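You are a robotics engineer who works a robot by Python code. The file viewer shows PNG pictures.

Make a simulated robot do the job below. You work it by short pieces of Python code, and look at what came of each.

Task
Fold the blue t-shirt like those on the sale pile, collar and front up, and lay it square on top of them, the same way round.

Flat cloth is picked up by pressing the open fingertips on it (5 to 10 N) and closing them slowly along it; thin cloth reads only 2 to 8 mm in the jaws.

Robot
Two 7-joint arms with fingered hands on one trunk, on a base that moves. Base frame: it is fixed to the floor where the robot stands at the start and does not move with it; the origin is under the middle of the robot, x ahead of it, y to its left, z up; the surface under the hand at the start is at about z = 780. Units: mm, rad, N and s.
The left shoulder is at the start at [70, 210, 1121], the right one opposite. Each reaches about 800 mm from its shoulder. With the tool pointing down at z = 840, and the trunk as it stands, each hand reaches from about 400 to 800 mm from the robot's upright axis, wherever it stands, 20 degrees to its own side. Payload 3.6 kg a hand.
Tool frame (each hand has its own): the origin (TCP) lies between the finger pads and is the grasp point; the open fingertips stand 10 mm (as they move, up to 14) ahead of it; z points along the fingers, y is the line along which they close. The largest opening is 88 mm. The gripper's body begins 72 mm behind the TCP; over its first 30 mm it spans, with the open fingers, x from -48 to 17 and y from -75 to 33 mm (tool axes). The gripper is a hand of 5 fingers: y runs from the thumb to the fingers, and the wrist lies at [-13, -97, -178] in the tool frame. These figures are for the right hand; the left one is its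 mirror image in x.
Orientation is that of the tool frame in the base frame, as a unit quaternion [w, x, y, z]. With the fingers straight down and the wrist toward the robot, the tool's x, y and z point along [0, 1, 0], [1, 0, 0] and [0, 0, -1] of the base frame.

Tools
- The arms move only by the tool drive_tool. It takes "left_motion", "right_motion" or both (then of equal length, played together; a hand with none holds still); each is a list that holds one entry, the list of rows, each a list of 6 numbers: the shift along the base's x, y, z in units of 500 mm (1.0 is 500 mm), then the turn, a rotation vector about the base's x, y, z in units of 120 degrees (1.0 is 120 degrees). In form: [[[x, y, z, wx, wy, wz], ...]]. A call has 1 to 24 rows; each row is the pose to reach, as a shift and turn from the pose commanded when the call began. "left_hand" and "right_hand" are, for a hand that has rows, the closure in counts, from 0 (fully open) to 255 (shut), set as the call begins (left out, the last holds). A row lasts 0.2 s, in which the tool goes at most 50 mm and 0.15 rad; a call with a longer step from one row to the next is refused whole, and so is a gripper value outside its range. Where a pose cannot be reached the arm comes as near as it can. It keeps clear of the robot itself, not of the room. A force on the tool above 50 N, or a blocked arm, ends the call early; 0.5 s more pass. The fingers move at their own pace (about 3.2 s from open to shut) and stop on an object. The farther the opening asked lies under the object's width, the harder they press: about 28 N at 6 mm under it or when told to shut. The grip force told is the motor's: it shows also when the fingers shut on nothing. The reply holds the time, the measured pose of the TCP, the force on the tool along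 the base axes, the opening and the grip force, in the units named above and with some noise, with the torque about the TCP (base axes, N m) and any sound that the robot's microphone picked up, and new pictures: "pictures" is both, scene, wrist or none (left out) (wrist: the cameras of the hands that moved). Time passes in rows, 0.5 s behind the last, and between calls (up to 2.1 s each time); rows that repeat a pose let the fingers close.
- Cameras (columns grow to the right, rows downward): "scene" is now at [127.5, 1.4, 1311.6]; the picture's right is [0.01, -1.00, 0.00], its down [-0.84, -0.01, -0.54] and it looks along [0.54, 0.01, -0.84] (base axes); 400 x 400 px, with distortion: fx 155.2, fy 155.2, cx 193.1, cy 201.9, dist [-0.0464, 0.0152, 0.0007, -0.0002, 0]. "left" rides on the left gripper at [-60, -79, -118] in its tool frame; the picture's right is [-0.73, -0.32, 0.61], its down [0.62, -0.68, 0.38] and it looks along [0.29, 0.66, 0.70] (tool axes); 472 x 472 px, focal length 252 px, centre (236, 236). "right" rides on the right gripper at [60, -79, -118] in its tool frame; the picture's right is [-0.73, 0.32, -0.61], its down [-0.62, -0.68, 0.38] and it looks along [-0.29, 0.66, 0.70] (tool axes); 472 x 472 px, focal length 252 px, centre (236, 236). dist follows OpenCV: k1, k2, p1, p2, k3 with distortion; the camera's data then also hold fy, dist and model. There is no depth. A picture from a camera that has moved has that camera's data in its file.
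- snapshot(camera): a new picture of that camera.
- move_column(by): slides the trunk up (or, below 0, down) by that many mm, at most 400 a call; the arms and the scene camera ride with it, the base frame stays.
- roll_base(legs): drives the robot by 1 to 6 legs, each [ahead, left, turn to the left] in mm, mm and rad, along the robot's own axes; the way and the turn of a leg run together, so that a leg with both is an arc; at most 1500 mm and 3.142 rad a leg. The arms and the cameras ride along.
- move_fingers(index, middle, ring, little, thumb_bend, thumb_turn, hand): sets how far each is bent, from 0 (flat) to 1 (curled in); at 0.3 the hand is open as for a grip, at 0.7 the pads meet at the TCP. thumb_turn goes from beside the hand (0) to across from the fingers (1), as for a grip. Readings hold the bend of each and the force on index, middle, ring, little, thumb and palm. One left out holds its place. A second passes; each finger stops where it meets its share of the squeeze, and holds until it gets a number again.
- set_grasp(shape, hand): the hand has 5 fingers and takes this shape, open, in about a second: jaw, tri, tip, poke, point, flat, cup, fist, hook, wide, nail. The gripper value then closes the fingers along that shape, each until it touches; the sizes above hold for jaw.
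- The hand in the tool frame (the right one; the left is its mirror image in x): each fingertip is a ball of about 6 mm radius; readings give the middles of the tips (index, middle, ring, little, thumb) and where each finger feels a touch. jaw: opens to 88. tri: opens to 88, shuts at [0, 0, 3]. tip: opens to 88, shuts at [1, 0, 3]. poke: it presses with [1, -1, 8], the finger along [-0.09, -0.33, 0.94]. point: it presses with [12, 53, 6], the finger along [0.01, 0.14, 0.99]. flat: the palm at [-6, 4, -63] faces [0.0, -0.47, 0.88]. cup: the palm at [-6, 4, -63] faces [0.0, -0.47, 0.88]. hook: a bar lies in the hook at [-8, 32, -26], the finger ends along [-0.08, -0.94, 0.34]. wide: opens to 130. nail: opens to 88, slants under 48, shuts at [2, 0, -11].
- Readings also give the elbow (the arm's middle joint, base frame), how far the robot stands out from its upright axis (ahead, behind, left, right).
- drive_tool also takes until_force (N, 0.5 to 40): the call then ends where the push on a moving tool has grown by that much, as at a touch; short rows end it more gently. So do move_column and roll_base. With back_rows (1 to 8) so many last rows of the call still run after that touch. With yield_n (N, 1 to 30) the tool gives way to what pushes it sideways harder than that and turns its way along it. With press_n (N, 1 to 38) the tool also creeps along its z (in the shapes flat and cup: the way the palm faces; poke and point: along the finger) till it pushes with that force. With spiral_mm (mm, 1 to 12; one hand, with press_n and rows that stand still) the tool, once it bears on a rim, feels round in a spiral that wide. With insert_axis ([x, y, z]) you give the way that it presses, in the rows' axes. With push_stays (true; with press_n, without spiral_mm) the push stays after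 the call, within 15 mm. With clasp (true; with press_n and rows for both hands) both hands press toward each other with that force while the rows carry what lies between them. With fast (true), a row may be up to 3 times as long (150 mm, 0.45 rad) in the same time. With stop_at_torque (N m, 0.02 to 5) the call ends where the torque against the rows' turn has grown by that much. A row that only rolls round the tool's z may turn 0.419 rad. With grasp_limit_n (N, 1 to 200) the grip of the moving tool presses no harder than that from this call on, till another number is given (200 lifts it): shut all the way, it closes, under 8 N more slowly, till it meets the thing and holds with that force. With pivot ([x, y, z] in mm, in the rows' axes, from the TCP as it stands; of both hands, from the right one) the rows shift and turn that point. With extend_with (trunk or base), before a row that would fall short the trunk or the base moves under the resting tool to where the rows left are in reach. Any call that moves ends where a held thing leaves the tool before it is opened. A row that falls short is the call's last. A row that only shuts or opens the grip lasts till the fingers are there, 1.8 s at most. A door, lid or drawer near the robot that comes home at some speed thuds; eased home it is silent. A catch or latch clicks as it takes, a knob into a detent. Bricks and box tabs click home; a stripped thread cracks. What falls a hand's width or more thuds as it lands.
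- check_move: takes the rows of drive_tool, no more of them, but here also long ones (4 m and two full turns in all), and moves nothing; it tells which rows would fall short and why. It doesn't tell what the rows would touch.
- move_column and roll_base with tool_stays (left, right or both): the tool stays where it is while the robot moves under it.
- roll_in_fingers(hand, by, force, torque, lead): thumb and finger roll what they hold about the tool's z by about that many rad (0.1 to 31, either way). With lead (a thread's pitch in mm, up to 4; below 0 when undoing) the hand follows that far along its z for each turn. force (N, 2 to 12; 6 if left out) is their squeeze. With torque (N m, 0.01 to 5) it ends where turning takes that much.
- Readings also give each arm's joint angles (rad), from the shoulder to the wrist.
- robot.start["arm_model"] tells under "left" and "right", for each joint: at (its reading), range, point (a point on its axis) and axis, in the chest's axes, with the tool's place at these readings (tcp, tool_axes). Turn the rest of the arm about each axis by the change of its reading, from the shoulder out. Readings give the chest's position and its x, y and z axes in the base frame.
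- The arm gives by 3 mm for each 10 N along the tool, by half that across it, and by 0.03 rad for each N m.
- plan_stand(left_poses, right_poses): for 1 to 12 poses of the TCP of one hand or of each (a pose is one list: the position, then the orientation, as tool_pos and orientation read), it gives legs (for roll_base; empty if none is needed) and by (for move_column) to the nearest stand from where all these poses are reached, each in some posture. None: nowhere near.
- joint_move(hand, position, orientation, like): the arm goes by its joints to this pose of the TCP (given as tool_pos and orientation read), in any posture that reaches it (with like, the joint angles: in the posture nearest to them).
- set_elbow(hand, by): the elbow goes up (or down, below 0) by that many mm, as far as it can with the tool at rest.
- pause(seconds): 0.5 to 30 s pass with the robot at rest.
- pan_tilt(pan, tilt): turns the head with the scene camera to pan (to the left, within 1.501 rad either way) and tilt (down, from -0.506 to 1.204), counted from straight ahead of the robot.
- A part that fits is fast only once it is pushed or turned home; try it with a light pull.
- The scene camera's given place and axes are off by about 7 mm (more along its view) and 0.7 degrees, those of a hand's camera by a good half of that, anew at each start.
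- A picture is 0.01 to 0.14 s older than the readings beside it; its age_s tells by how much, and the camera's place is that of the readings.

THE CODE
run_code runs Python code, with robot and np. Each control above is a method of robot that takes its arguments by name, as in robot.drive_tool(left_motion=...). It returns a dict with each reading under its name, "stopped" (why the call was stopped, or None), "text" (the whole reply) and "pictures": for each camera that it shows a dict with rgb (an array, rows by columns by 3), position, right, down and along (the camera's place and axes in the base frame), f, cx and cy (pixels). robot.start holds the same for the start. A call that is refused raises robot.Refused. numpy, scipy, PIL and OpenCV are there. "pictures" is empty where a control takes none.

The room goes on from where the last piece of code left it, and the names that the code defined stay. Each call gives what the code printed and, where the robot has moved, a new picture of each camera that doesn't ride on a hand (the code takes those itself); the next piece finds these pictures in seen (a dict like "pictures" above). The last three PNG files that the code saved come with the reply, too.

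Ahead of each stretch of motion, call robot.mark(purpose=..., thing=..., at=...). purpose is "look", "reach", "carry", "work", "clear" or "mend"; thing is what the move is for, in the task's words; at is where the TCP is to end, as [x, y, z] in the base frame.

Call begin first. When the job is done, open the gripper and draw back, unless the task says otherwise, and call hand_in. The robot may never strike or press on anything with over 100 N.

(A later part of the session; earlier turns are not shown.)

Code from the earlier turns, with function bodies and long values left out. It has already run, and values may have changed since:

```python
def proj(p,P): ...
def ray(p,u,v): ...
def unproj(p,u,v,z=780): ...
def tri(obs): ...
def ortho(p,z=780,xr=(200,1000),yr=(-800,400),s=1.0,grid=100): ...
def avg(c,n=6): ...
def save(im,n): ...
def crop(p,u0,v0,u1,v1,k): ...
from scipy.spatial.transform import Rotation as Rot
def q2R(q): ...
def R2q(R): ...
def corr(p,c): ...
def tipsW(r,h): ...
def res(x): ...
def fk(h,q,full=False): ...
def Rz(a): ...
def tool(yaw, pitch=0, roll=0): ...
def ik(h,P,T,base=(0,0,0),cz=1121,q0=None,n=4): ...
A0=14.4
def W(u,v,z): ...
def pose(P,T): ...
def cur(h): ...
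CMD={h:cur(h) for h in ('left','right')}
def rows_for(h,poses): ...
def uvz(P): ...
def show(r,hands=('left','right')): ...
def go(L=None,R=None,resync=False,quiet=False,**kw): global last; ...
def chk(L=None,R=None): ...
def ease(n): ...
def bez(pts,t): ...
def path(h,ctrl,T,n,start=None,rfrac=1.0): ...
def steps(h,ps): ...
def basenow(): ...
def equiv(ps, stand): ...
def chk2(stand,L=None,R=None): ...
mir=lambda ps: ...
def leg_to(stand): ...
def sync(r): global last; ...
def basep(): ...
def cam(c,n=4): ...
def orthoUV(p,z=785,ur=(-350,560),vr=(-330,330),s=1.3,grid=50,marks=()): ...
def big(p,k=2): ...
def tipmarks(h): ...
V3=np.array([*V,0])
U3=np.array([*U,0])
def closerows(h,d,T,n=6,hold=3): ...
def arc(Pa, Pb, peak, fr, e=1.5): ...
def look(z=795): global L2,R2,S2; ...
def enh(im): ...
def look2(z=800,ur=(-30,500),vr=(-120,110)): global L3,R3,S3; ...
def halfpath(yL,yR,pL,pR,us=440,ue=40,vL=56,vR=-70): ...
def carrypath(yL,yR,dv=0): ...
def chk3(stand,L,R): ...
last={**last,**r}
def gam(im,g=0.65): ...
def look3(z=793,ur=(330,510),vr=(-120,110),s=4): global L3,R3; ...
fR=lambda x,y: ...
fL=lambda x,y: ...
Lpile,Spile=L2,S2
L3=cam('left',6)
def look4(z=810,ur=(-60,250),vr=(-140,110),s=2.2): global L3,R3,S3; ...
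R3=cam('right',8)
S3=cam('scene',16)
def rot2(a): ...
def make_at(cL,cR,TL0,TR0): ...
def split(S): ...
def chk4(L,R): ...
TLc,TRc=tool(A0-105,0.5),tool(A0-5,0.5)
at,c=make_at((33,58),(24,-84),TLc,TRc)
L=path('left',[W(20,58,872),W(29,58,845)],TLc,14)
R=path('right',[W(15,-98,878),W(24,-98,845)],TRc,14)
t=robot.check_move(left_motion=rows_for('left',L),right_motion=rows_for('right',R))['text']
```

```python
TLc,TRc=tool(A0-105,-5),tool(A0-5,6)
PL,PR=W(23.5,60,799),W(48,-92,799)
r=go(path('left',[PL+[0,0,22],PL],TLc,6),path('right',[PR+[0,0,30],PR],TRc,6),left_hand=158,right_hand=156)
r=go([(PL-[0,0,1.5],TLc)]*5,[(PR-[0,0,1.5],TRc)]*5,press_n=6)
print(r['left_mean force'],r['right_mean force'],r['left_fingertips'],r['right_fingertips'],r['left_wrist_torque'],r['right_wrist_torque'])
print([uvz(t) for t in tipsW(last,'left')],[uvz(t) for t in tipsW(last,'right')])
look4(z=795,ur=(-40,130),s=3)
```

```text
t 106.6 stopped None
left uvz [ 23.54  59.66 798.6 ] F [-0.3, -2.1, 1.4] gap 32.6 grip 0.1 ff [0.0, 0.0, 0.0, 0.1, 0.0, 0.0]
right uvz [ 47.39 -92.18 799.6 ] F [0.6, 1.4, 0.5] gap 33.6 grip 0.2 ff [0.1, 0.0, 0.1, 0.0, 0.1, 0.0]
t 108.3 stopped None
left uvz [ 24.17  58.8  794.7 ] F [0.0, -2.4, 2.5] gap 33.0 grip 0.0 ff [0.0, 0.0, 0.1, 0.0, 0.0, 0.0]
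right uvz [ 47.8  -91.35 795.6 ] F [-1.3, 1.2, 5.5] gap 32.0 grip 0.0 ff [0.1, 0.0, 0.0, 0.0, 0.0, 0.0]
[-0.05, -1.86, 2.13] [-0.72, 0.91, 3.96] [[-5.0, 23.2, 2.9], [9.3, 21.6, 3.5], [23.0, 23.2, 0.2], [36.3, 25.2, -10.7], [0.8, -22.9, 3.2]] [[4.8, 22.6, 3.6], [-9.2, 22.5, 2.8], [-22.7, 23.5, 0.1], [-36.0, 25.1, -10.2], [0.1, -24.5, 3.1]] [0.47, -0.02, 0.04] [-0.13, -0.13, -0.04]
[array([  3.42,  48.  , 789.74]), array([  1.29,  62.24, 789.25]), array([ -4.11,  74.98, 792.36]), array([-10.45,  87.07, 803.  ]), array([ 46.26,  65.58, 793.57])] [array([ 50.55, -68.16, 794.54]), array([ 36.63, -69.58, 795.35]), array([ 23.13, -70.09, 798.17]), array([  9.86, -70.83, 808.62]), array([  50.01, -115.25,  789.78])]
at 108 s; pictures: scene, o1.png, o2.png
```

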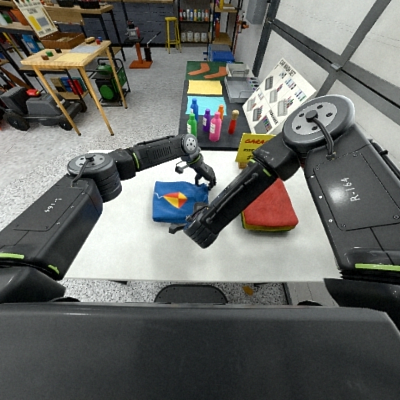

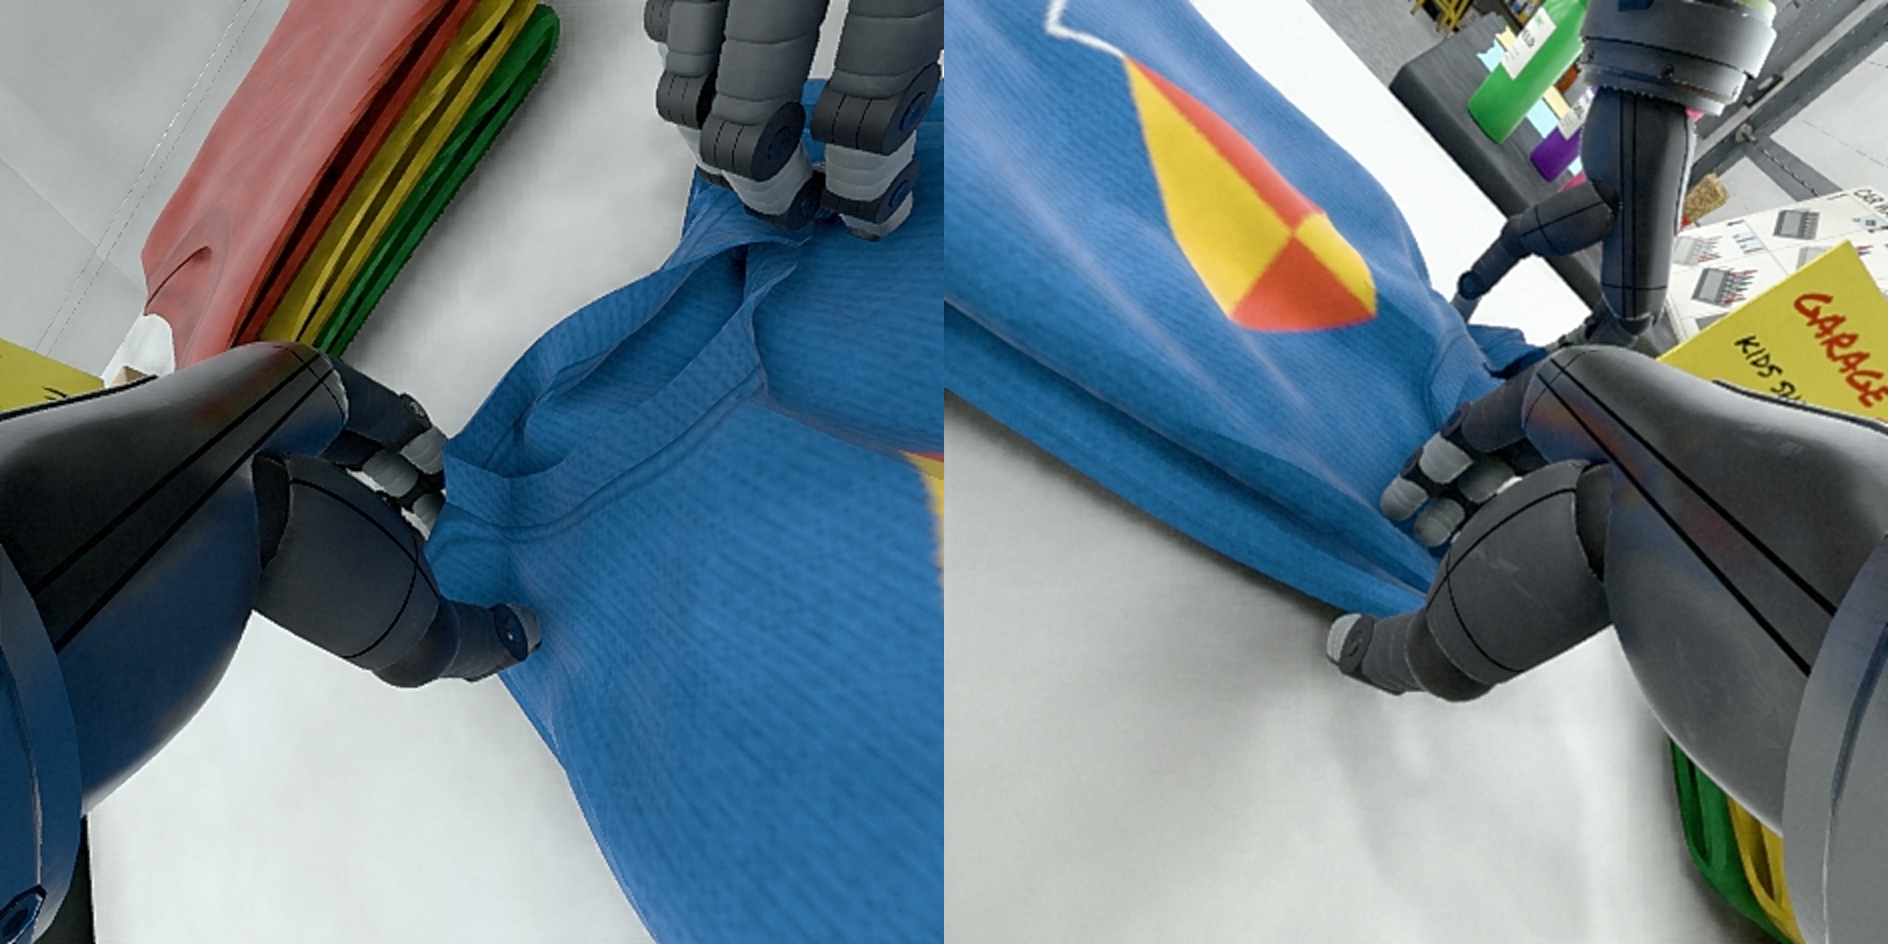

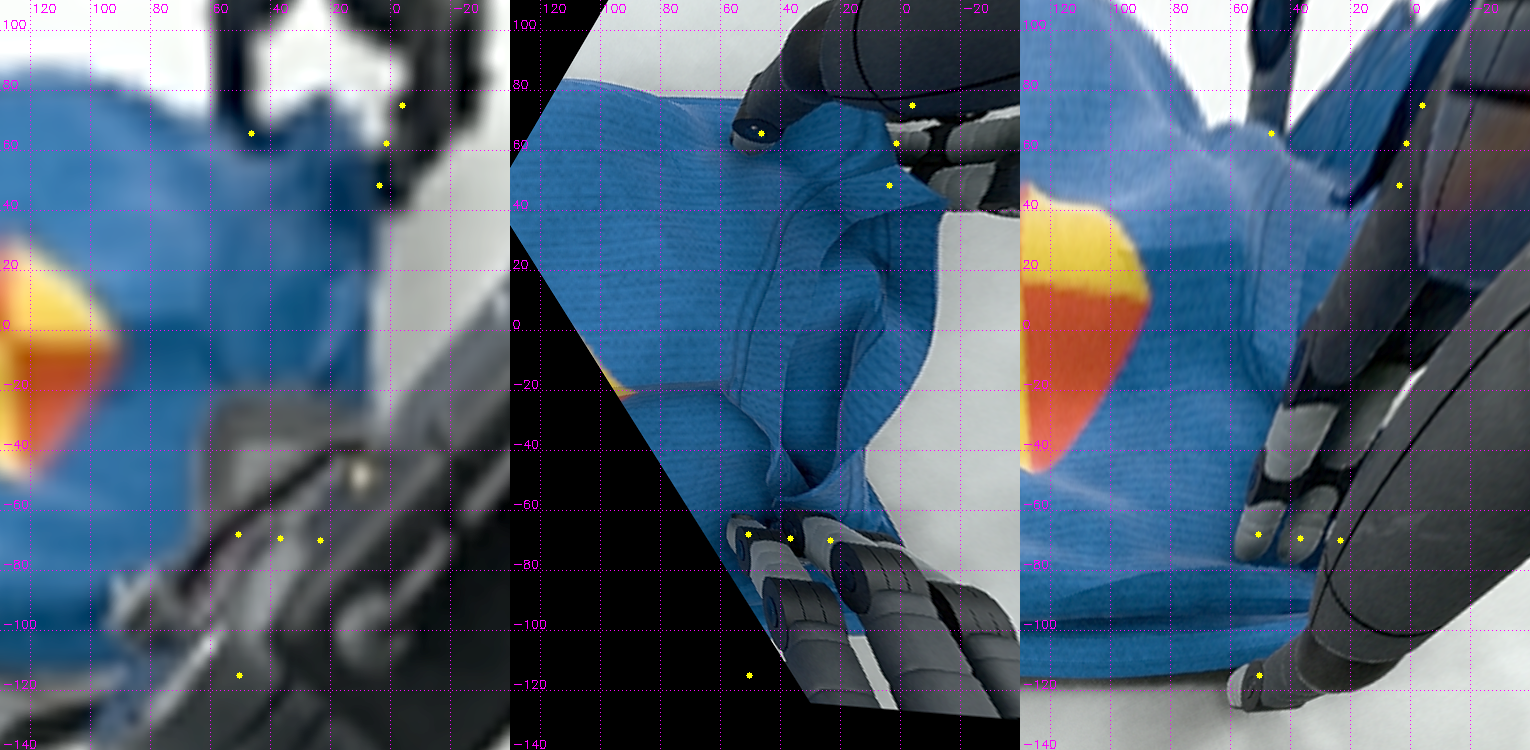

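```python
TLc,TRc=tool(A0-105,-6),tool(A0-5,8.3)
PL,PR=CMD['left'][0]-[0,0,1.2],CMD['right'][0]-[0,0,0.7]
r=go([(PL,TLc)]*4,[(PR,TRc)]*4,press_n=6)
print(r['left_mean force'],r['right_mean force'])
print([uvz(t) for t in tipsW(last,'left')[[0,1,4]]],[uvz(t) for t in tipsW(last,'right')[[0,1,4]]])
okp=min(r['left_mean force'][2],r['right_mean force'][2])>3.8
print(okp)
if okp:
    robot.mark(purpose='carry',thing='folded blue t-shirt to the sale pile',at=[float(a) for a in W(-130,55,850)])
    PL,PR=CMD['left'][0],CMD['right'][0]
    L=[(PL+U3*d,TLc) for d in (0,0.5,1.5,3,4.5,6,7,7,7,7)]
    R=[(PR+V3*16*q-U3*7*q,TRc) for q in (0.15,0.35,0.55,0.72,0.88,1,1,1,1,1)]
    r=go(L,R,left_hand=255,right_hand=255,press_n=6)
    print(r['left_fingertips'],r['right_fingertips'])
    look4(z=795,ur=(-40,130),s=3)
```

```text
t 109.7 stopped None
left uvz [ 23.44  59.23 793.1 ] F [-0.5, -1.5, 5.5] gap 33.6 grip 0.1 ff [0.0, 0.0, 0.0, 0.0, 0.1, 0.1]
right uvz [ 48.07 -92.42 794.6 ] F [-0.4, 1.6, 5.4] gap 33.0 grip 0.1 ff [0.1, 0.0, 0.0, 0.0, 0.0, 0.0]
[-0.13, -1.54, 4.27] [-0.18, 1.24, 5.38]
[array([  2.78,  48.47, 787.72]), array([  0.65,  62.71, 787.29]), array([ 46.85,  65.65, 793.72])] [array([ 50.96, -69.11, 795.2 ]), array([ 36.94, -70.64, 795.19]), array([  50.23, -116.09,  787.9 ])]
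True
t 112.4 stopped None
left uvz [ 30.65  59.32 794.4 ] F [-0.2, -1.6, 5.2] gap 0.0 grip 28.0 ff [0.0, 0.0, 0.1, 0.1, 0.0, 0.0]
right uvz [ 40.84 -76.31 796.8 ] F [-0.3, 0.8, 4.9] gap 0.0 grip 28.0 ff [0.0, 0.1, 0.1, 0.1, 0.1, 0.1]
[[-5.0, 2.2, 3.7], [9.8, 1.0, 4.0], [24.3, -1.8, 0.9], [36.2, 0.2, -10.4], [0.0, -11.6, 1.7]] [[5.8, 1.4, 3.5], [-9.2, 2.6, 2.8], [-23.3, -0.2, 0.9], [-36.5, -0.9, -9.6], [-0.6, -12.1, 3.0]]
at 112 s; pictures: scene, o1.png, o2.png
```

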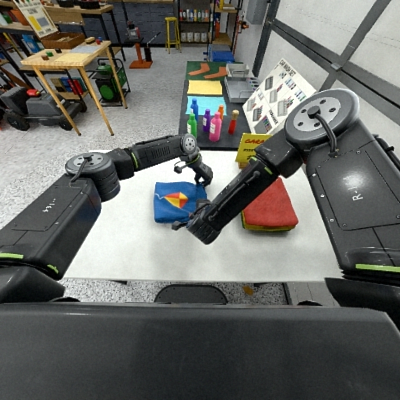

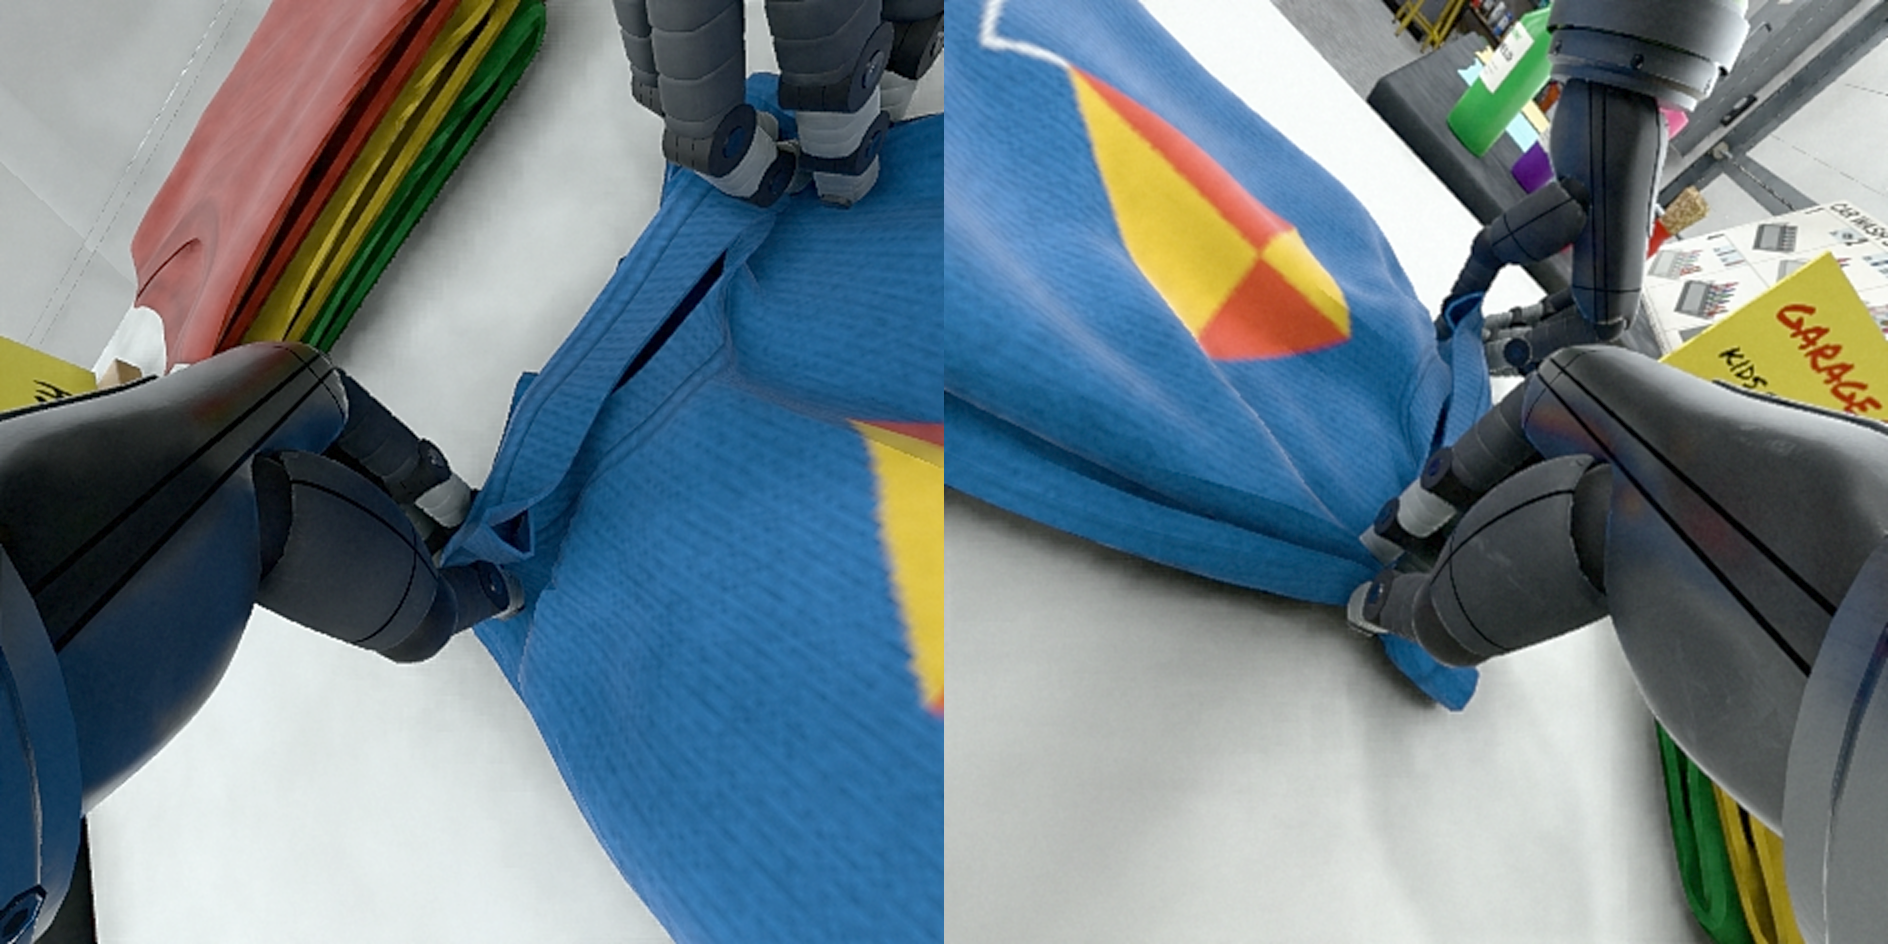

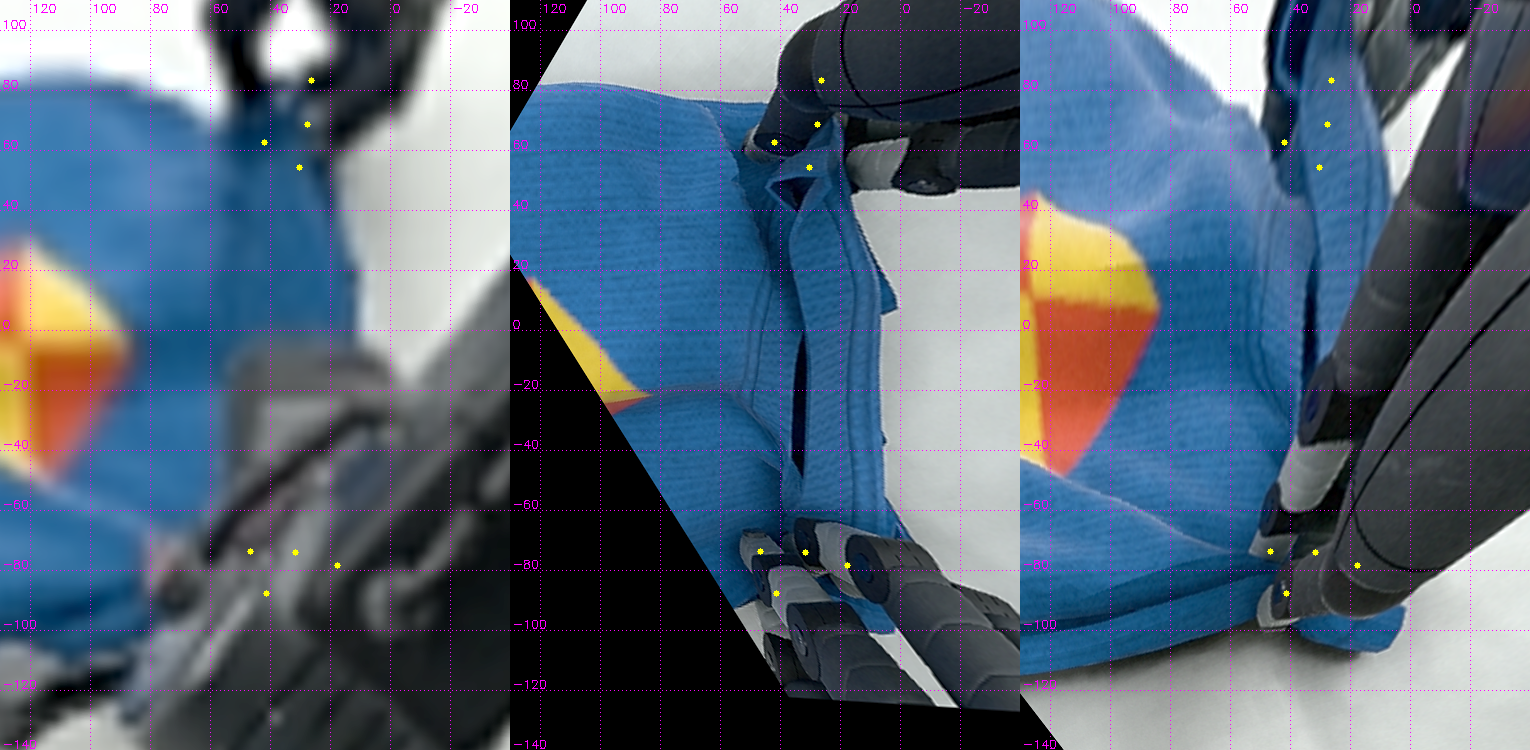

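```python
from scipy.interpolate import PchipInterpolator
at,c=make_at(uvz(CMD['left'][0])[:2],uvz(CMD['right'][0])[:2],TLc,TRc); print(c)
def spline(wp,n,wt=(1,1,2.2,1,1.5)):
    wp=np.array(wp,float); s=np.r_[0,np.cumsum(np.linalg.norm(np.diff(wp,axis=0)*wt,axis=1))]
    f=PchipInterpolator(s/s[-1],wp); return [at(p[:2],p[2],p[3],p[4]) for p in f(ease(n))]
wp1=[(c[0],c[1],0,796,0),(c[0]+5,c[1],0,830,-2),(c[0]+14,c[1],0,870,-5)]
wp2=[wp1[-1],(66,-11,2,930,-8),(74,-22,12,992,-11),(40,-50,32,1035,-13),(-60,-82,58,1046,-13),(-160,-95,82,1046,-13),(-198,-95,90,1044,-13)]
wp3=[wp2[-1],(-198,-75,90,1010,-13),(-198,-30,90,960,-11),(-198,15,90,900,-6),(-198,45,90,852,0)]
print(chk4(*split(spline(wp1,2)+spline(wp2,14)+spline(wp3,8))))
L,R=split(spline(wp1,5)); r=go(L,R)
L3,R3,S3=cam('left',2),cam('right',2),cam('scene',10)
save(gam(np.hstack([big(L3),big(R3)]),0.75),'o1.png'); save(gam(crop(S3,135,150,255,245,10),0.7),'o2.png')
```

```text
[35.75 -8.  ]
['left : row 12, 13, 14, 15, 16, 17, 18, 19 (row 12: the arm would meet the other arm; short by 31.0 mm and 0.14 rad', 'right : row 8, 9, 10, 11, 12, 13, 14, 15, 16, 17, 18, 19 (row 8: joint 4 at its end ; short by 6.0 mm and 0.035 rad']
t 113.9 stopped None
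left uvz [ 44.74  59.54 869.9 ] F [-0.9, -2.3, -0.2] gap 0.0 grip 28.0 ff [0.0, 0.0, 0.0, 0.0, 0.0, 0.0]
right uvz [ 54.49 -76.41 869.6 ] F [-0.2, 1.6, -0.8] gap 0.0 grip 27.6 ff [0.1, 0.0, 0.1, 0.0, 0.0, 0.1]
at 114 s; pictures: scene, o1.png, o2.png
```

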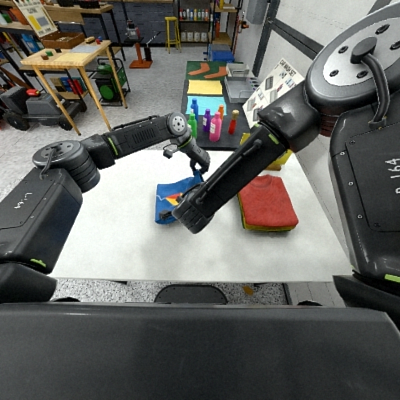

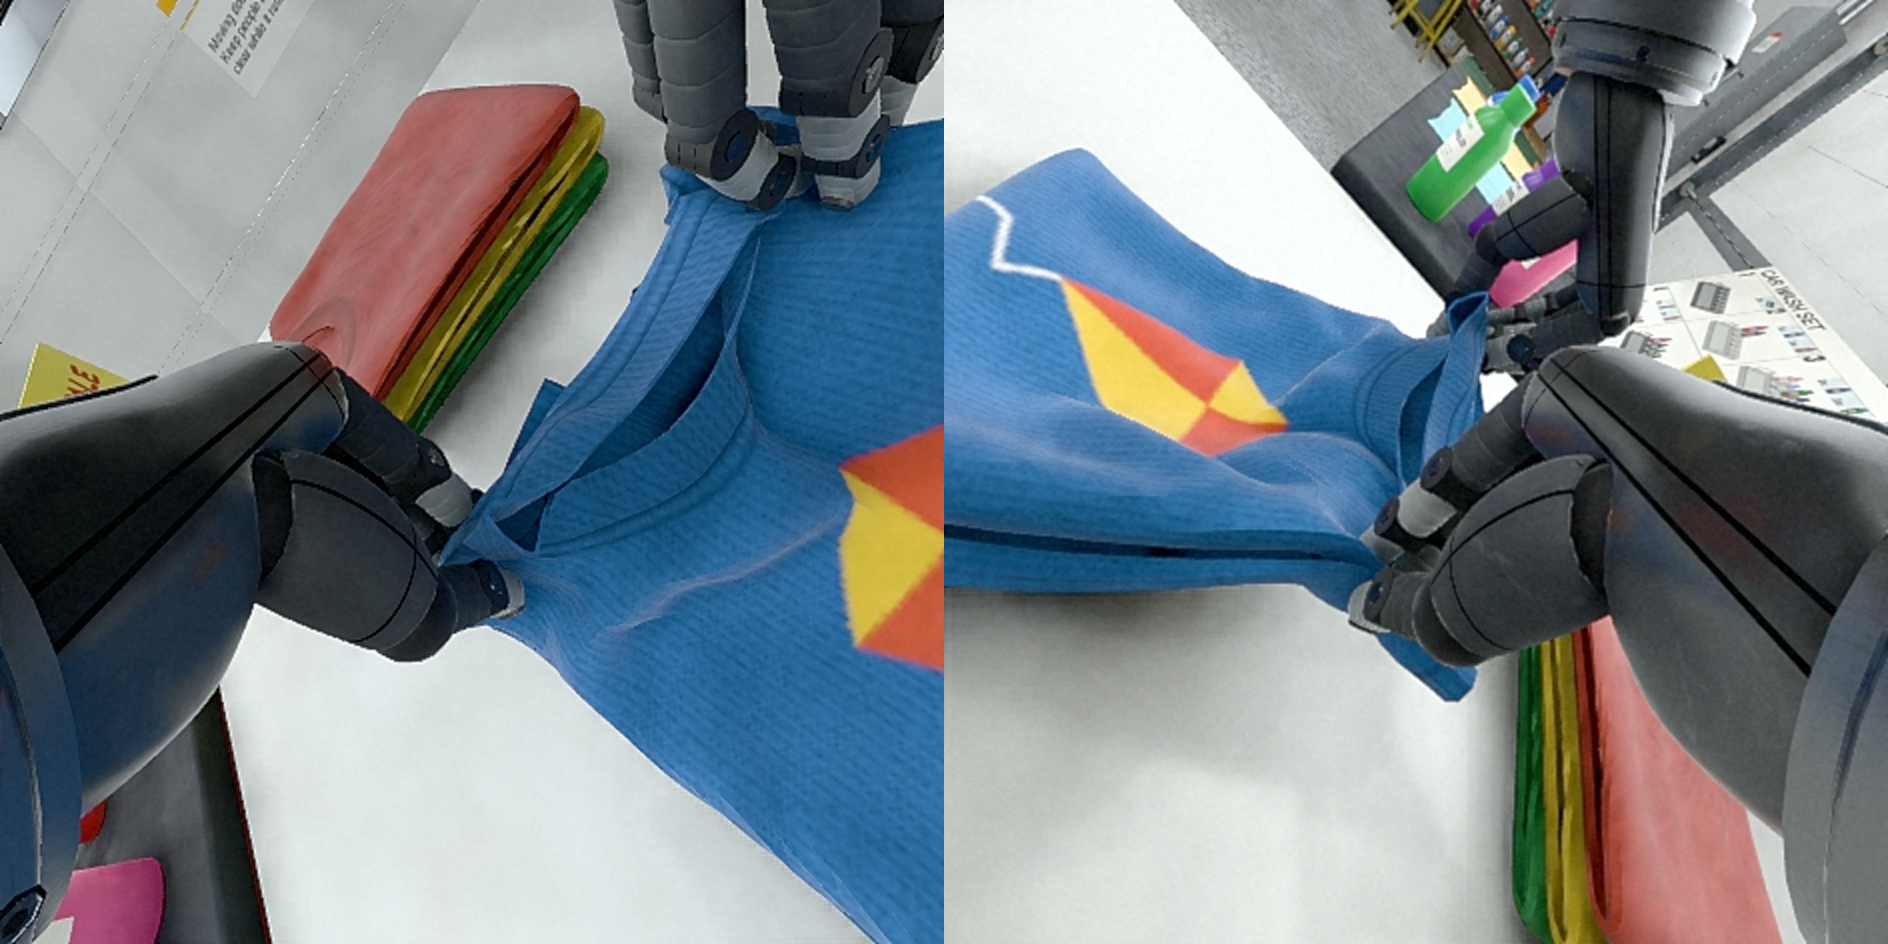

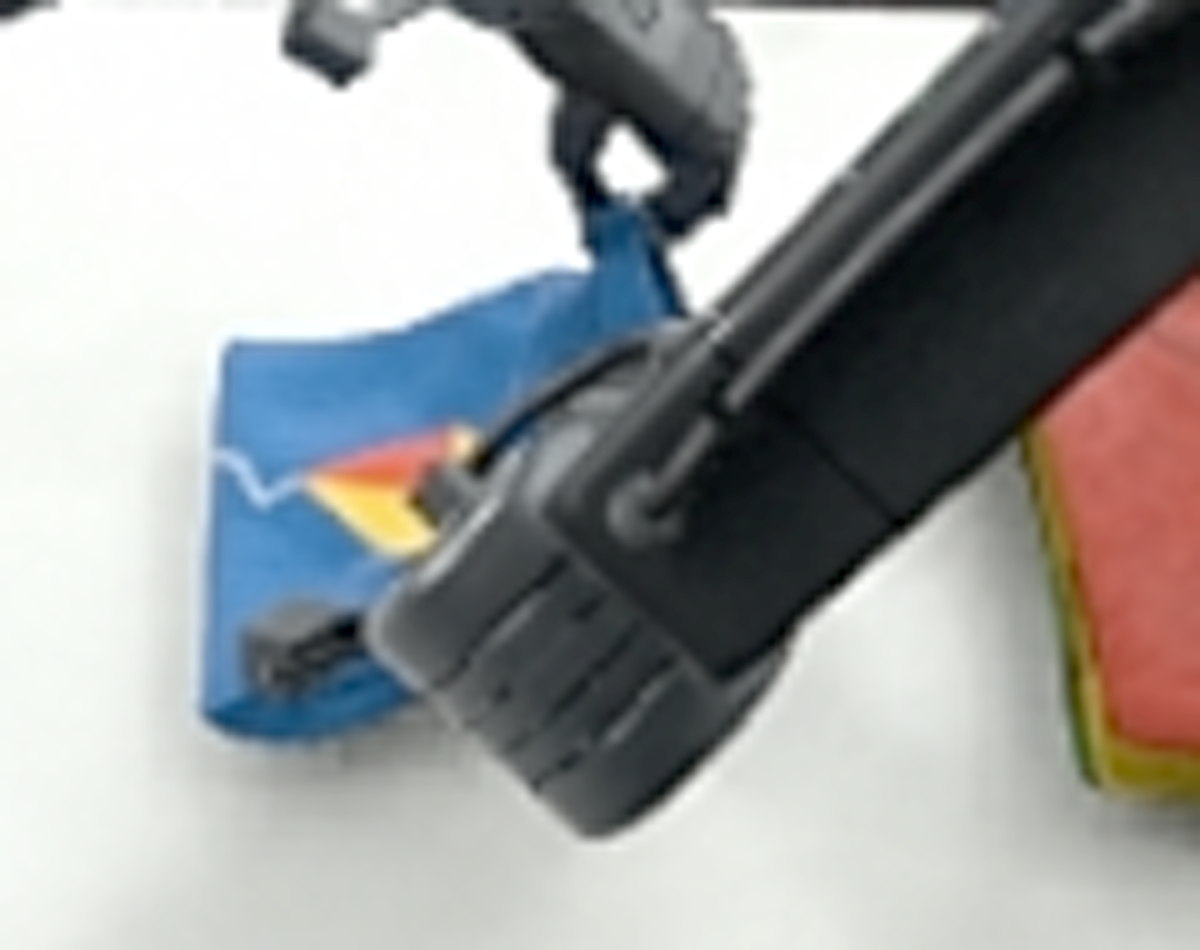

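```python
cands=[]
for vm,tl,ve in ((10,-10,-90),(30,-10,-90),(30,-5,-85),(50,-10,-85),(10,-5,-80),(40,0,-80),(30,-14,-90)):
    wp2=[wp1[-1],(64,-4,3,930,tl*.7),(70,vm*.4,16,992,tl),(20,vm,46,1038,tl),(-85,vm-18,75,1046,tl),(-165,-45,88,1046,tl-2),(-198,ve,90,1042,tl-3)]
    wp3=[wp2[-1],(-198,-70,90,1005,tl-3),(-198,-30,90,960,tl),(-198,15,90,900,tl*.5),(-198,45,90,852,0)]
    res_=chk4(*split(spline(wp2,18)+spline(wp3,6))); print(vm,tl,ve,res_)
    if 'every' in res_[0]: cands.append((wp2,wp3))
```

```text
10 -10 -90 ['every row is in reach']
30 -10 -90 ['every row is in reach']
30 -5 -85 ['every row is in reach']
50 -10 -85 ['every row is in reach']
10 -5 -80 ['every row is in reach']
40 0 -80 ['every row is in reach']
30 -14 -90 ['every row is in reach']
at 114 s; pictures: scene
```

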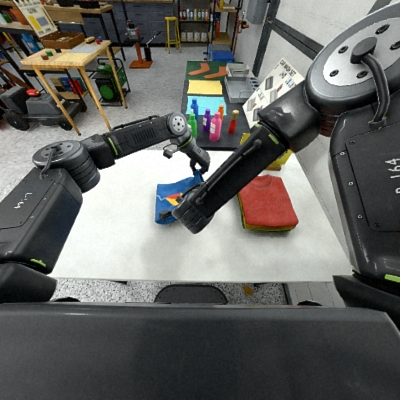

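```python
wp2=[wp1[-1],(64,-4,3,930,-7),(72,4,16,998,-10),(24,14,46,1048,-10),(-85,-4,75,1057,-10),(-165,-42,88,1056,-12),(-198,-82,90,1052,-13)]
L,R=split(spline(wp2,24)); res_=chk4(L,R); print(res_,steps('left',L),steps('right',R))
if 'every' in res_[0]:
    r=go(L,R); print(r['stands out'],r['right_elbow'],r['chest position'])
    L3,R3,S3=cam('left',1),cam('right',1),cam('scene',10)
    save(gam(np.hstack([big(L3),big(R3)]),0.75),'o1.png'); save(gam(crop(S3,200,110,360,270,7),0.7),'o2.png')
```

```text
['every row is in reach'] (np.float64(23.464478510880575), np.float64(0.15455709639926518)) (np.float64(29.810882134329447), np.float64(0.15455709639926513))
Traceback (most recent call last):
  File "code56", line 5, in <module>
    r=go(L,R); print(r['stands out'],r['right_elbow'],r['chest position'])
  File "code9", line 20, in go
    r=robot.drive_tool(**a,**kw); last={**last,**r}
Refused: row 10 steps farther than a row can; nothing moved
at 114 s; pictures: scene
```

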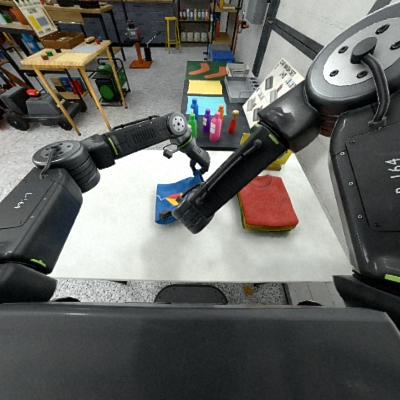

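```python
L,R=split(spline(wp2,24,wt=(1,1,3.6,1,1.5))); res_=chk4(L,R); print(res_,steps('left',L),steps('right',R))
if 'every' in res_[0] and steps('left',L)[1]<0.148:
    r=go(L,R); print(r['stands out'],r['right_elbow'],r['chest position'])
    L3,R3,S3=cam('left',1),cam('right',1),cam('scene',10)
    save(gam(np.hstack([big(L3),big(R3)]),0.75),'o1.png'); save(gam(crop(S3,200,110,360,270,7),0.7),'o2.png')
```

```text
['every row is in reach'] (np.float64(24.080971703255614), np.float64(0.12870265788054075)) (np.float64(26.385918270235354), np.float64(0.12870265788054075))
t 119.9 stopped None
left uvz [-130.93  -77.3  1050.9 ] F [0.4, -0.4, 0.1] gap 0.0 grip 28.3 ff [0.0, 0.1, 0.0, 0.0, 0.0, 0.0]
right uvz [-266.63  -87.2  1051.5 ] F [0.6, -1.2, 1.2] gap 0.0 grip 28.0 ff [0.0, 0.0, 0.0, 0.0, 0.0, 0.1]
[450.0, 270.0, 270.0, 580.0] [388.0, -755.0, 1128.0] [171.4, -278.8, 1120.9]
at 120 s; pictures: scene, o1.png, o2.png
```

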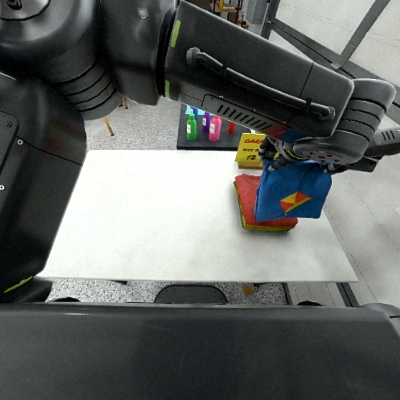

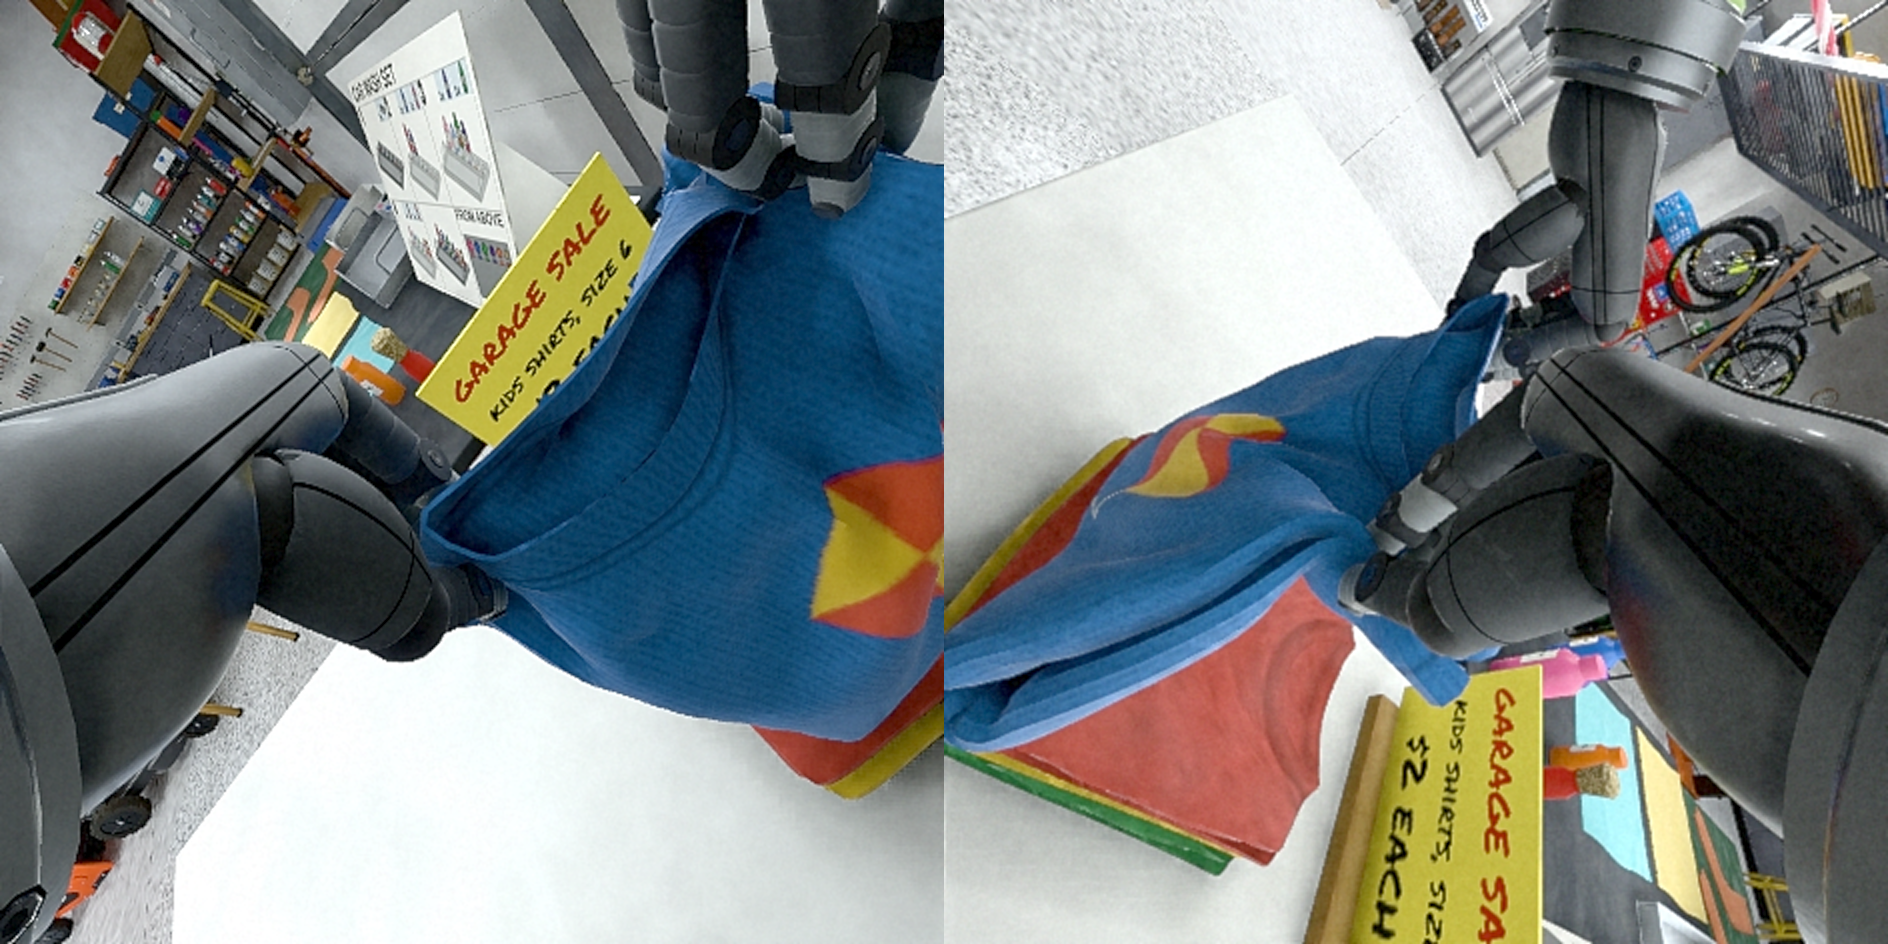

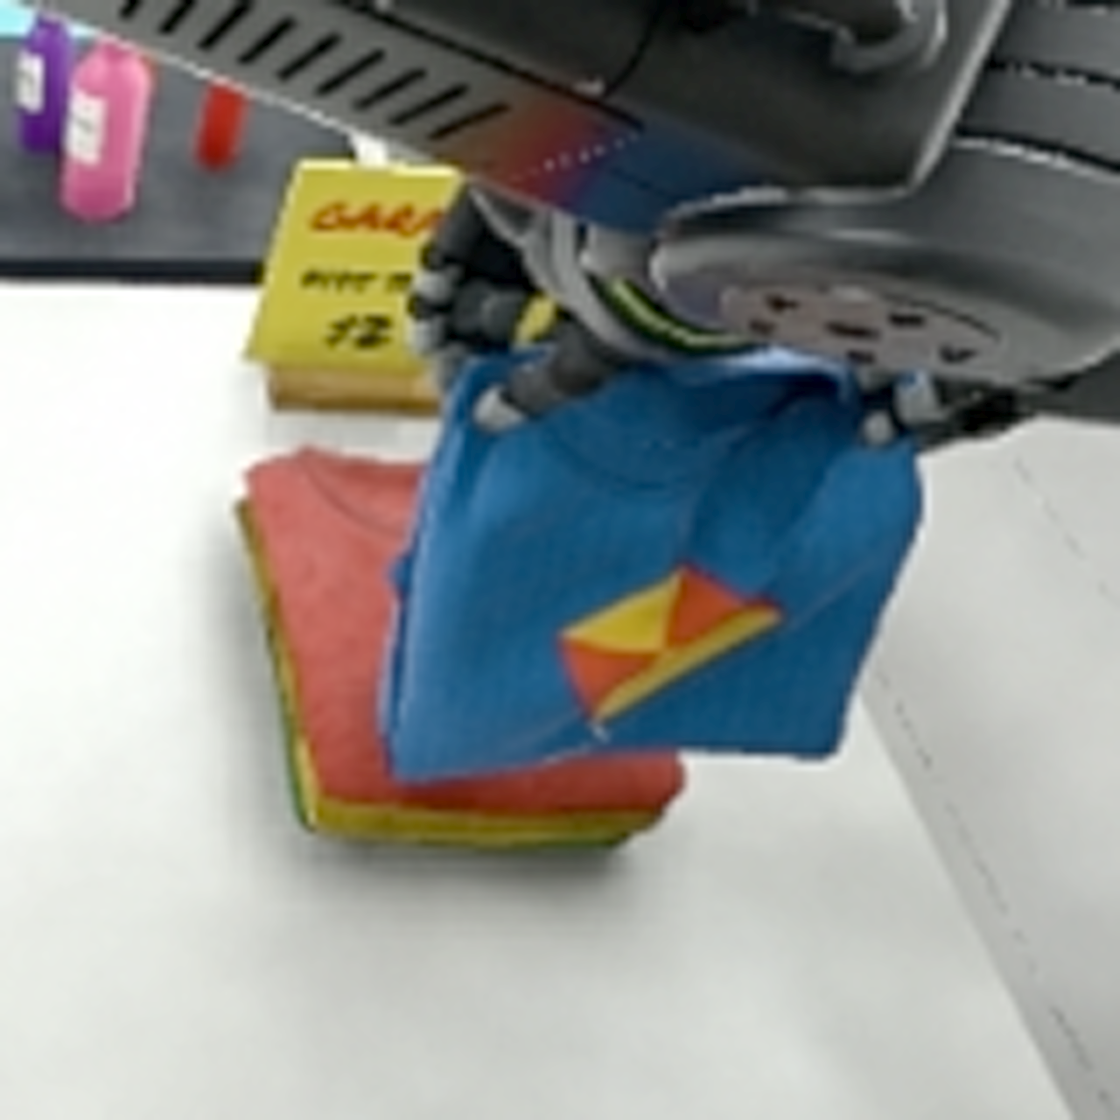

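```python
def T_(nm,obs):
    X,e_=tri(obs); print(nm,uvz(X),e_); return uvz(X)
sS=lambda x,y:(S3,200+x/7,110+y/7); sL=lambda x,y:(L3,x/2,y/2); sR=lambda x,y:(R3,(x-944)/2,y/2)
T_('bottom left',[sS(398,778),sL(850,741)])
T_('bottom right',[sS(833,755),sR(947,742)])
T_('kite tail',[sS(595,718),sR(1130,490)])
T_('sign TL',[sS(300,160),sL(416,394),sR(1541,666)])
T_('red L collar tip',[sS(305,447),(Lpile,249/2,190/2),sR(1354,645)])
T_('red R collar tip',[(Lpile,181/2,103/2),sR(1319,785)])
T_('red R shoulder',[(Lpile,164/2,30/2),sR(1270,863)])
T_('red L shoulder',[(Lpile,299/2,204/2),sS(247,470)])
T_('red near left',[sS(318,795),sL(815,782)])
T_('yellow near left',[sS(312,828),sL(845,797)])
print(uvz(unproj(*sR(1216,875),786)),'green R shoulder')
print([uvz(unproj(*sS(*p),838)) for p in ((400,805),(520,812),(640,812),(684,780))])
print(uvz(unproj(*sL(598,152),935)))
```

```text
bottom left [-145.79 -132.87  858.42] [0.7, 0.7]
bottom right [-321.53 -133.08  902.37] [7.0, 7.0]
kite tail [-211.76 -132.22  914.74] [1.6, 1.6]
sign TL [-132.82  216.27  949.1 ] [1.0, 1.1, 1.0]
red L collar tip [-149.94  102.52  831.52] [1.9, 1.7, 1.8]
red R collar tip [-257.67  104.86  830.88] [1.0, 1.0]
red R shoulder [-308.56   78.87  835.33] [1.3, 1.3]
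red L shoulder [-108.27   80.06  834.16] [1.0, 1.0]
red near left [-117.06 -128.99  830.01] [1.2, 1.2]
yellow near left [-118.83 -137.31  808.95] [1.2, 1.2]
[-316.4    77.52  786.  ] green R shoulder
[array([-152.82, -136.51,  838.  ]), array([-211.06, -139.57,  838.  ]), array([-270.84, -138.99,  838.  ]), array([-299.11, -121.5 ,  838.  ])]
[-390.61  232.14  935.  ]
at 120 s; pictures: none, as the robot has not moved
```

```python
wp3=[wp2[-1],(-183,-83,90,1035,-13),(-177,-80,90,1010,-13),(-178,-66,90,986,-12),(-182,-44,90,962,-11)]
wp4=[wp3[-1],(-188,-18,90,934,-9),(-195,10,90,903,-6),(-200,31,90,875,-2),(-201.5,44,90,856,0)]
print(chk4(*split(spline(wp3,9)+spline(wp4,9))))
L,R=split(spline(wp3,9)); res_=chk4(L,R)
def look5():
    global L3,R3,S3
    L3,R3,S3=cam('left',1),cam('right',1),cam('scene',10)
    save(gam(np.hstack([big(L3),big(R3)]),0.75),'o1.png'); save(gam(crop(S3,215,130,335,250,9),0.7),'o2.png')
if 'every' in res_[0]:
    r=go(L,R); look5()
```

```text
['every row is in reach']
t 122.6 stopped None
left uvz [-114.05  -39.72  961.6 ] F [-0.6, -0.7, 0.5] gap 0.0 grip 27.8 ff [0.0, 0.1, 0.1, 0.1, 0.1, 0.0]
right uvz [-250.51  -49.91  961.8 ] F [1.1, -0.5, 2.0] gap 0.0 grip 28.1 ff [0.0, 0.0, 0.0, 0.2, 0.0, 0.0]
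at 123 s; pictures: scene, o1.png, o2.png
```

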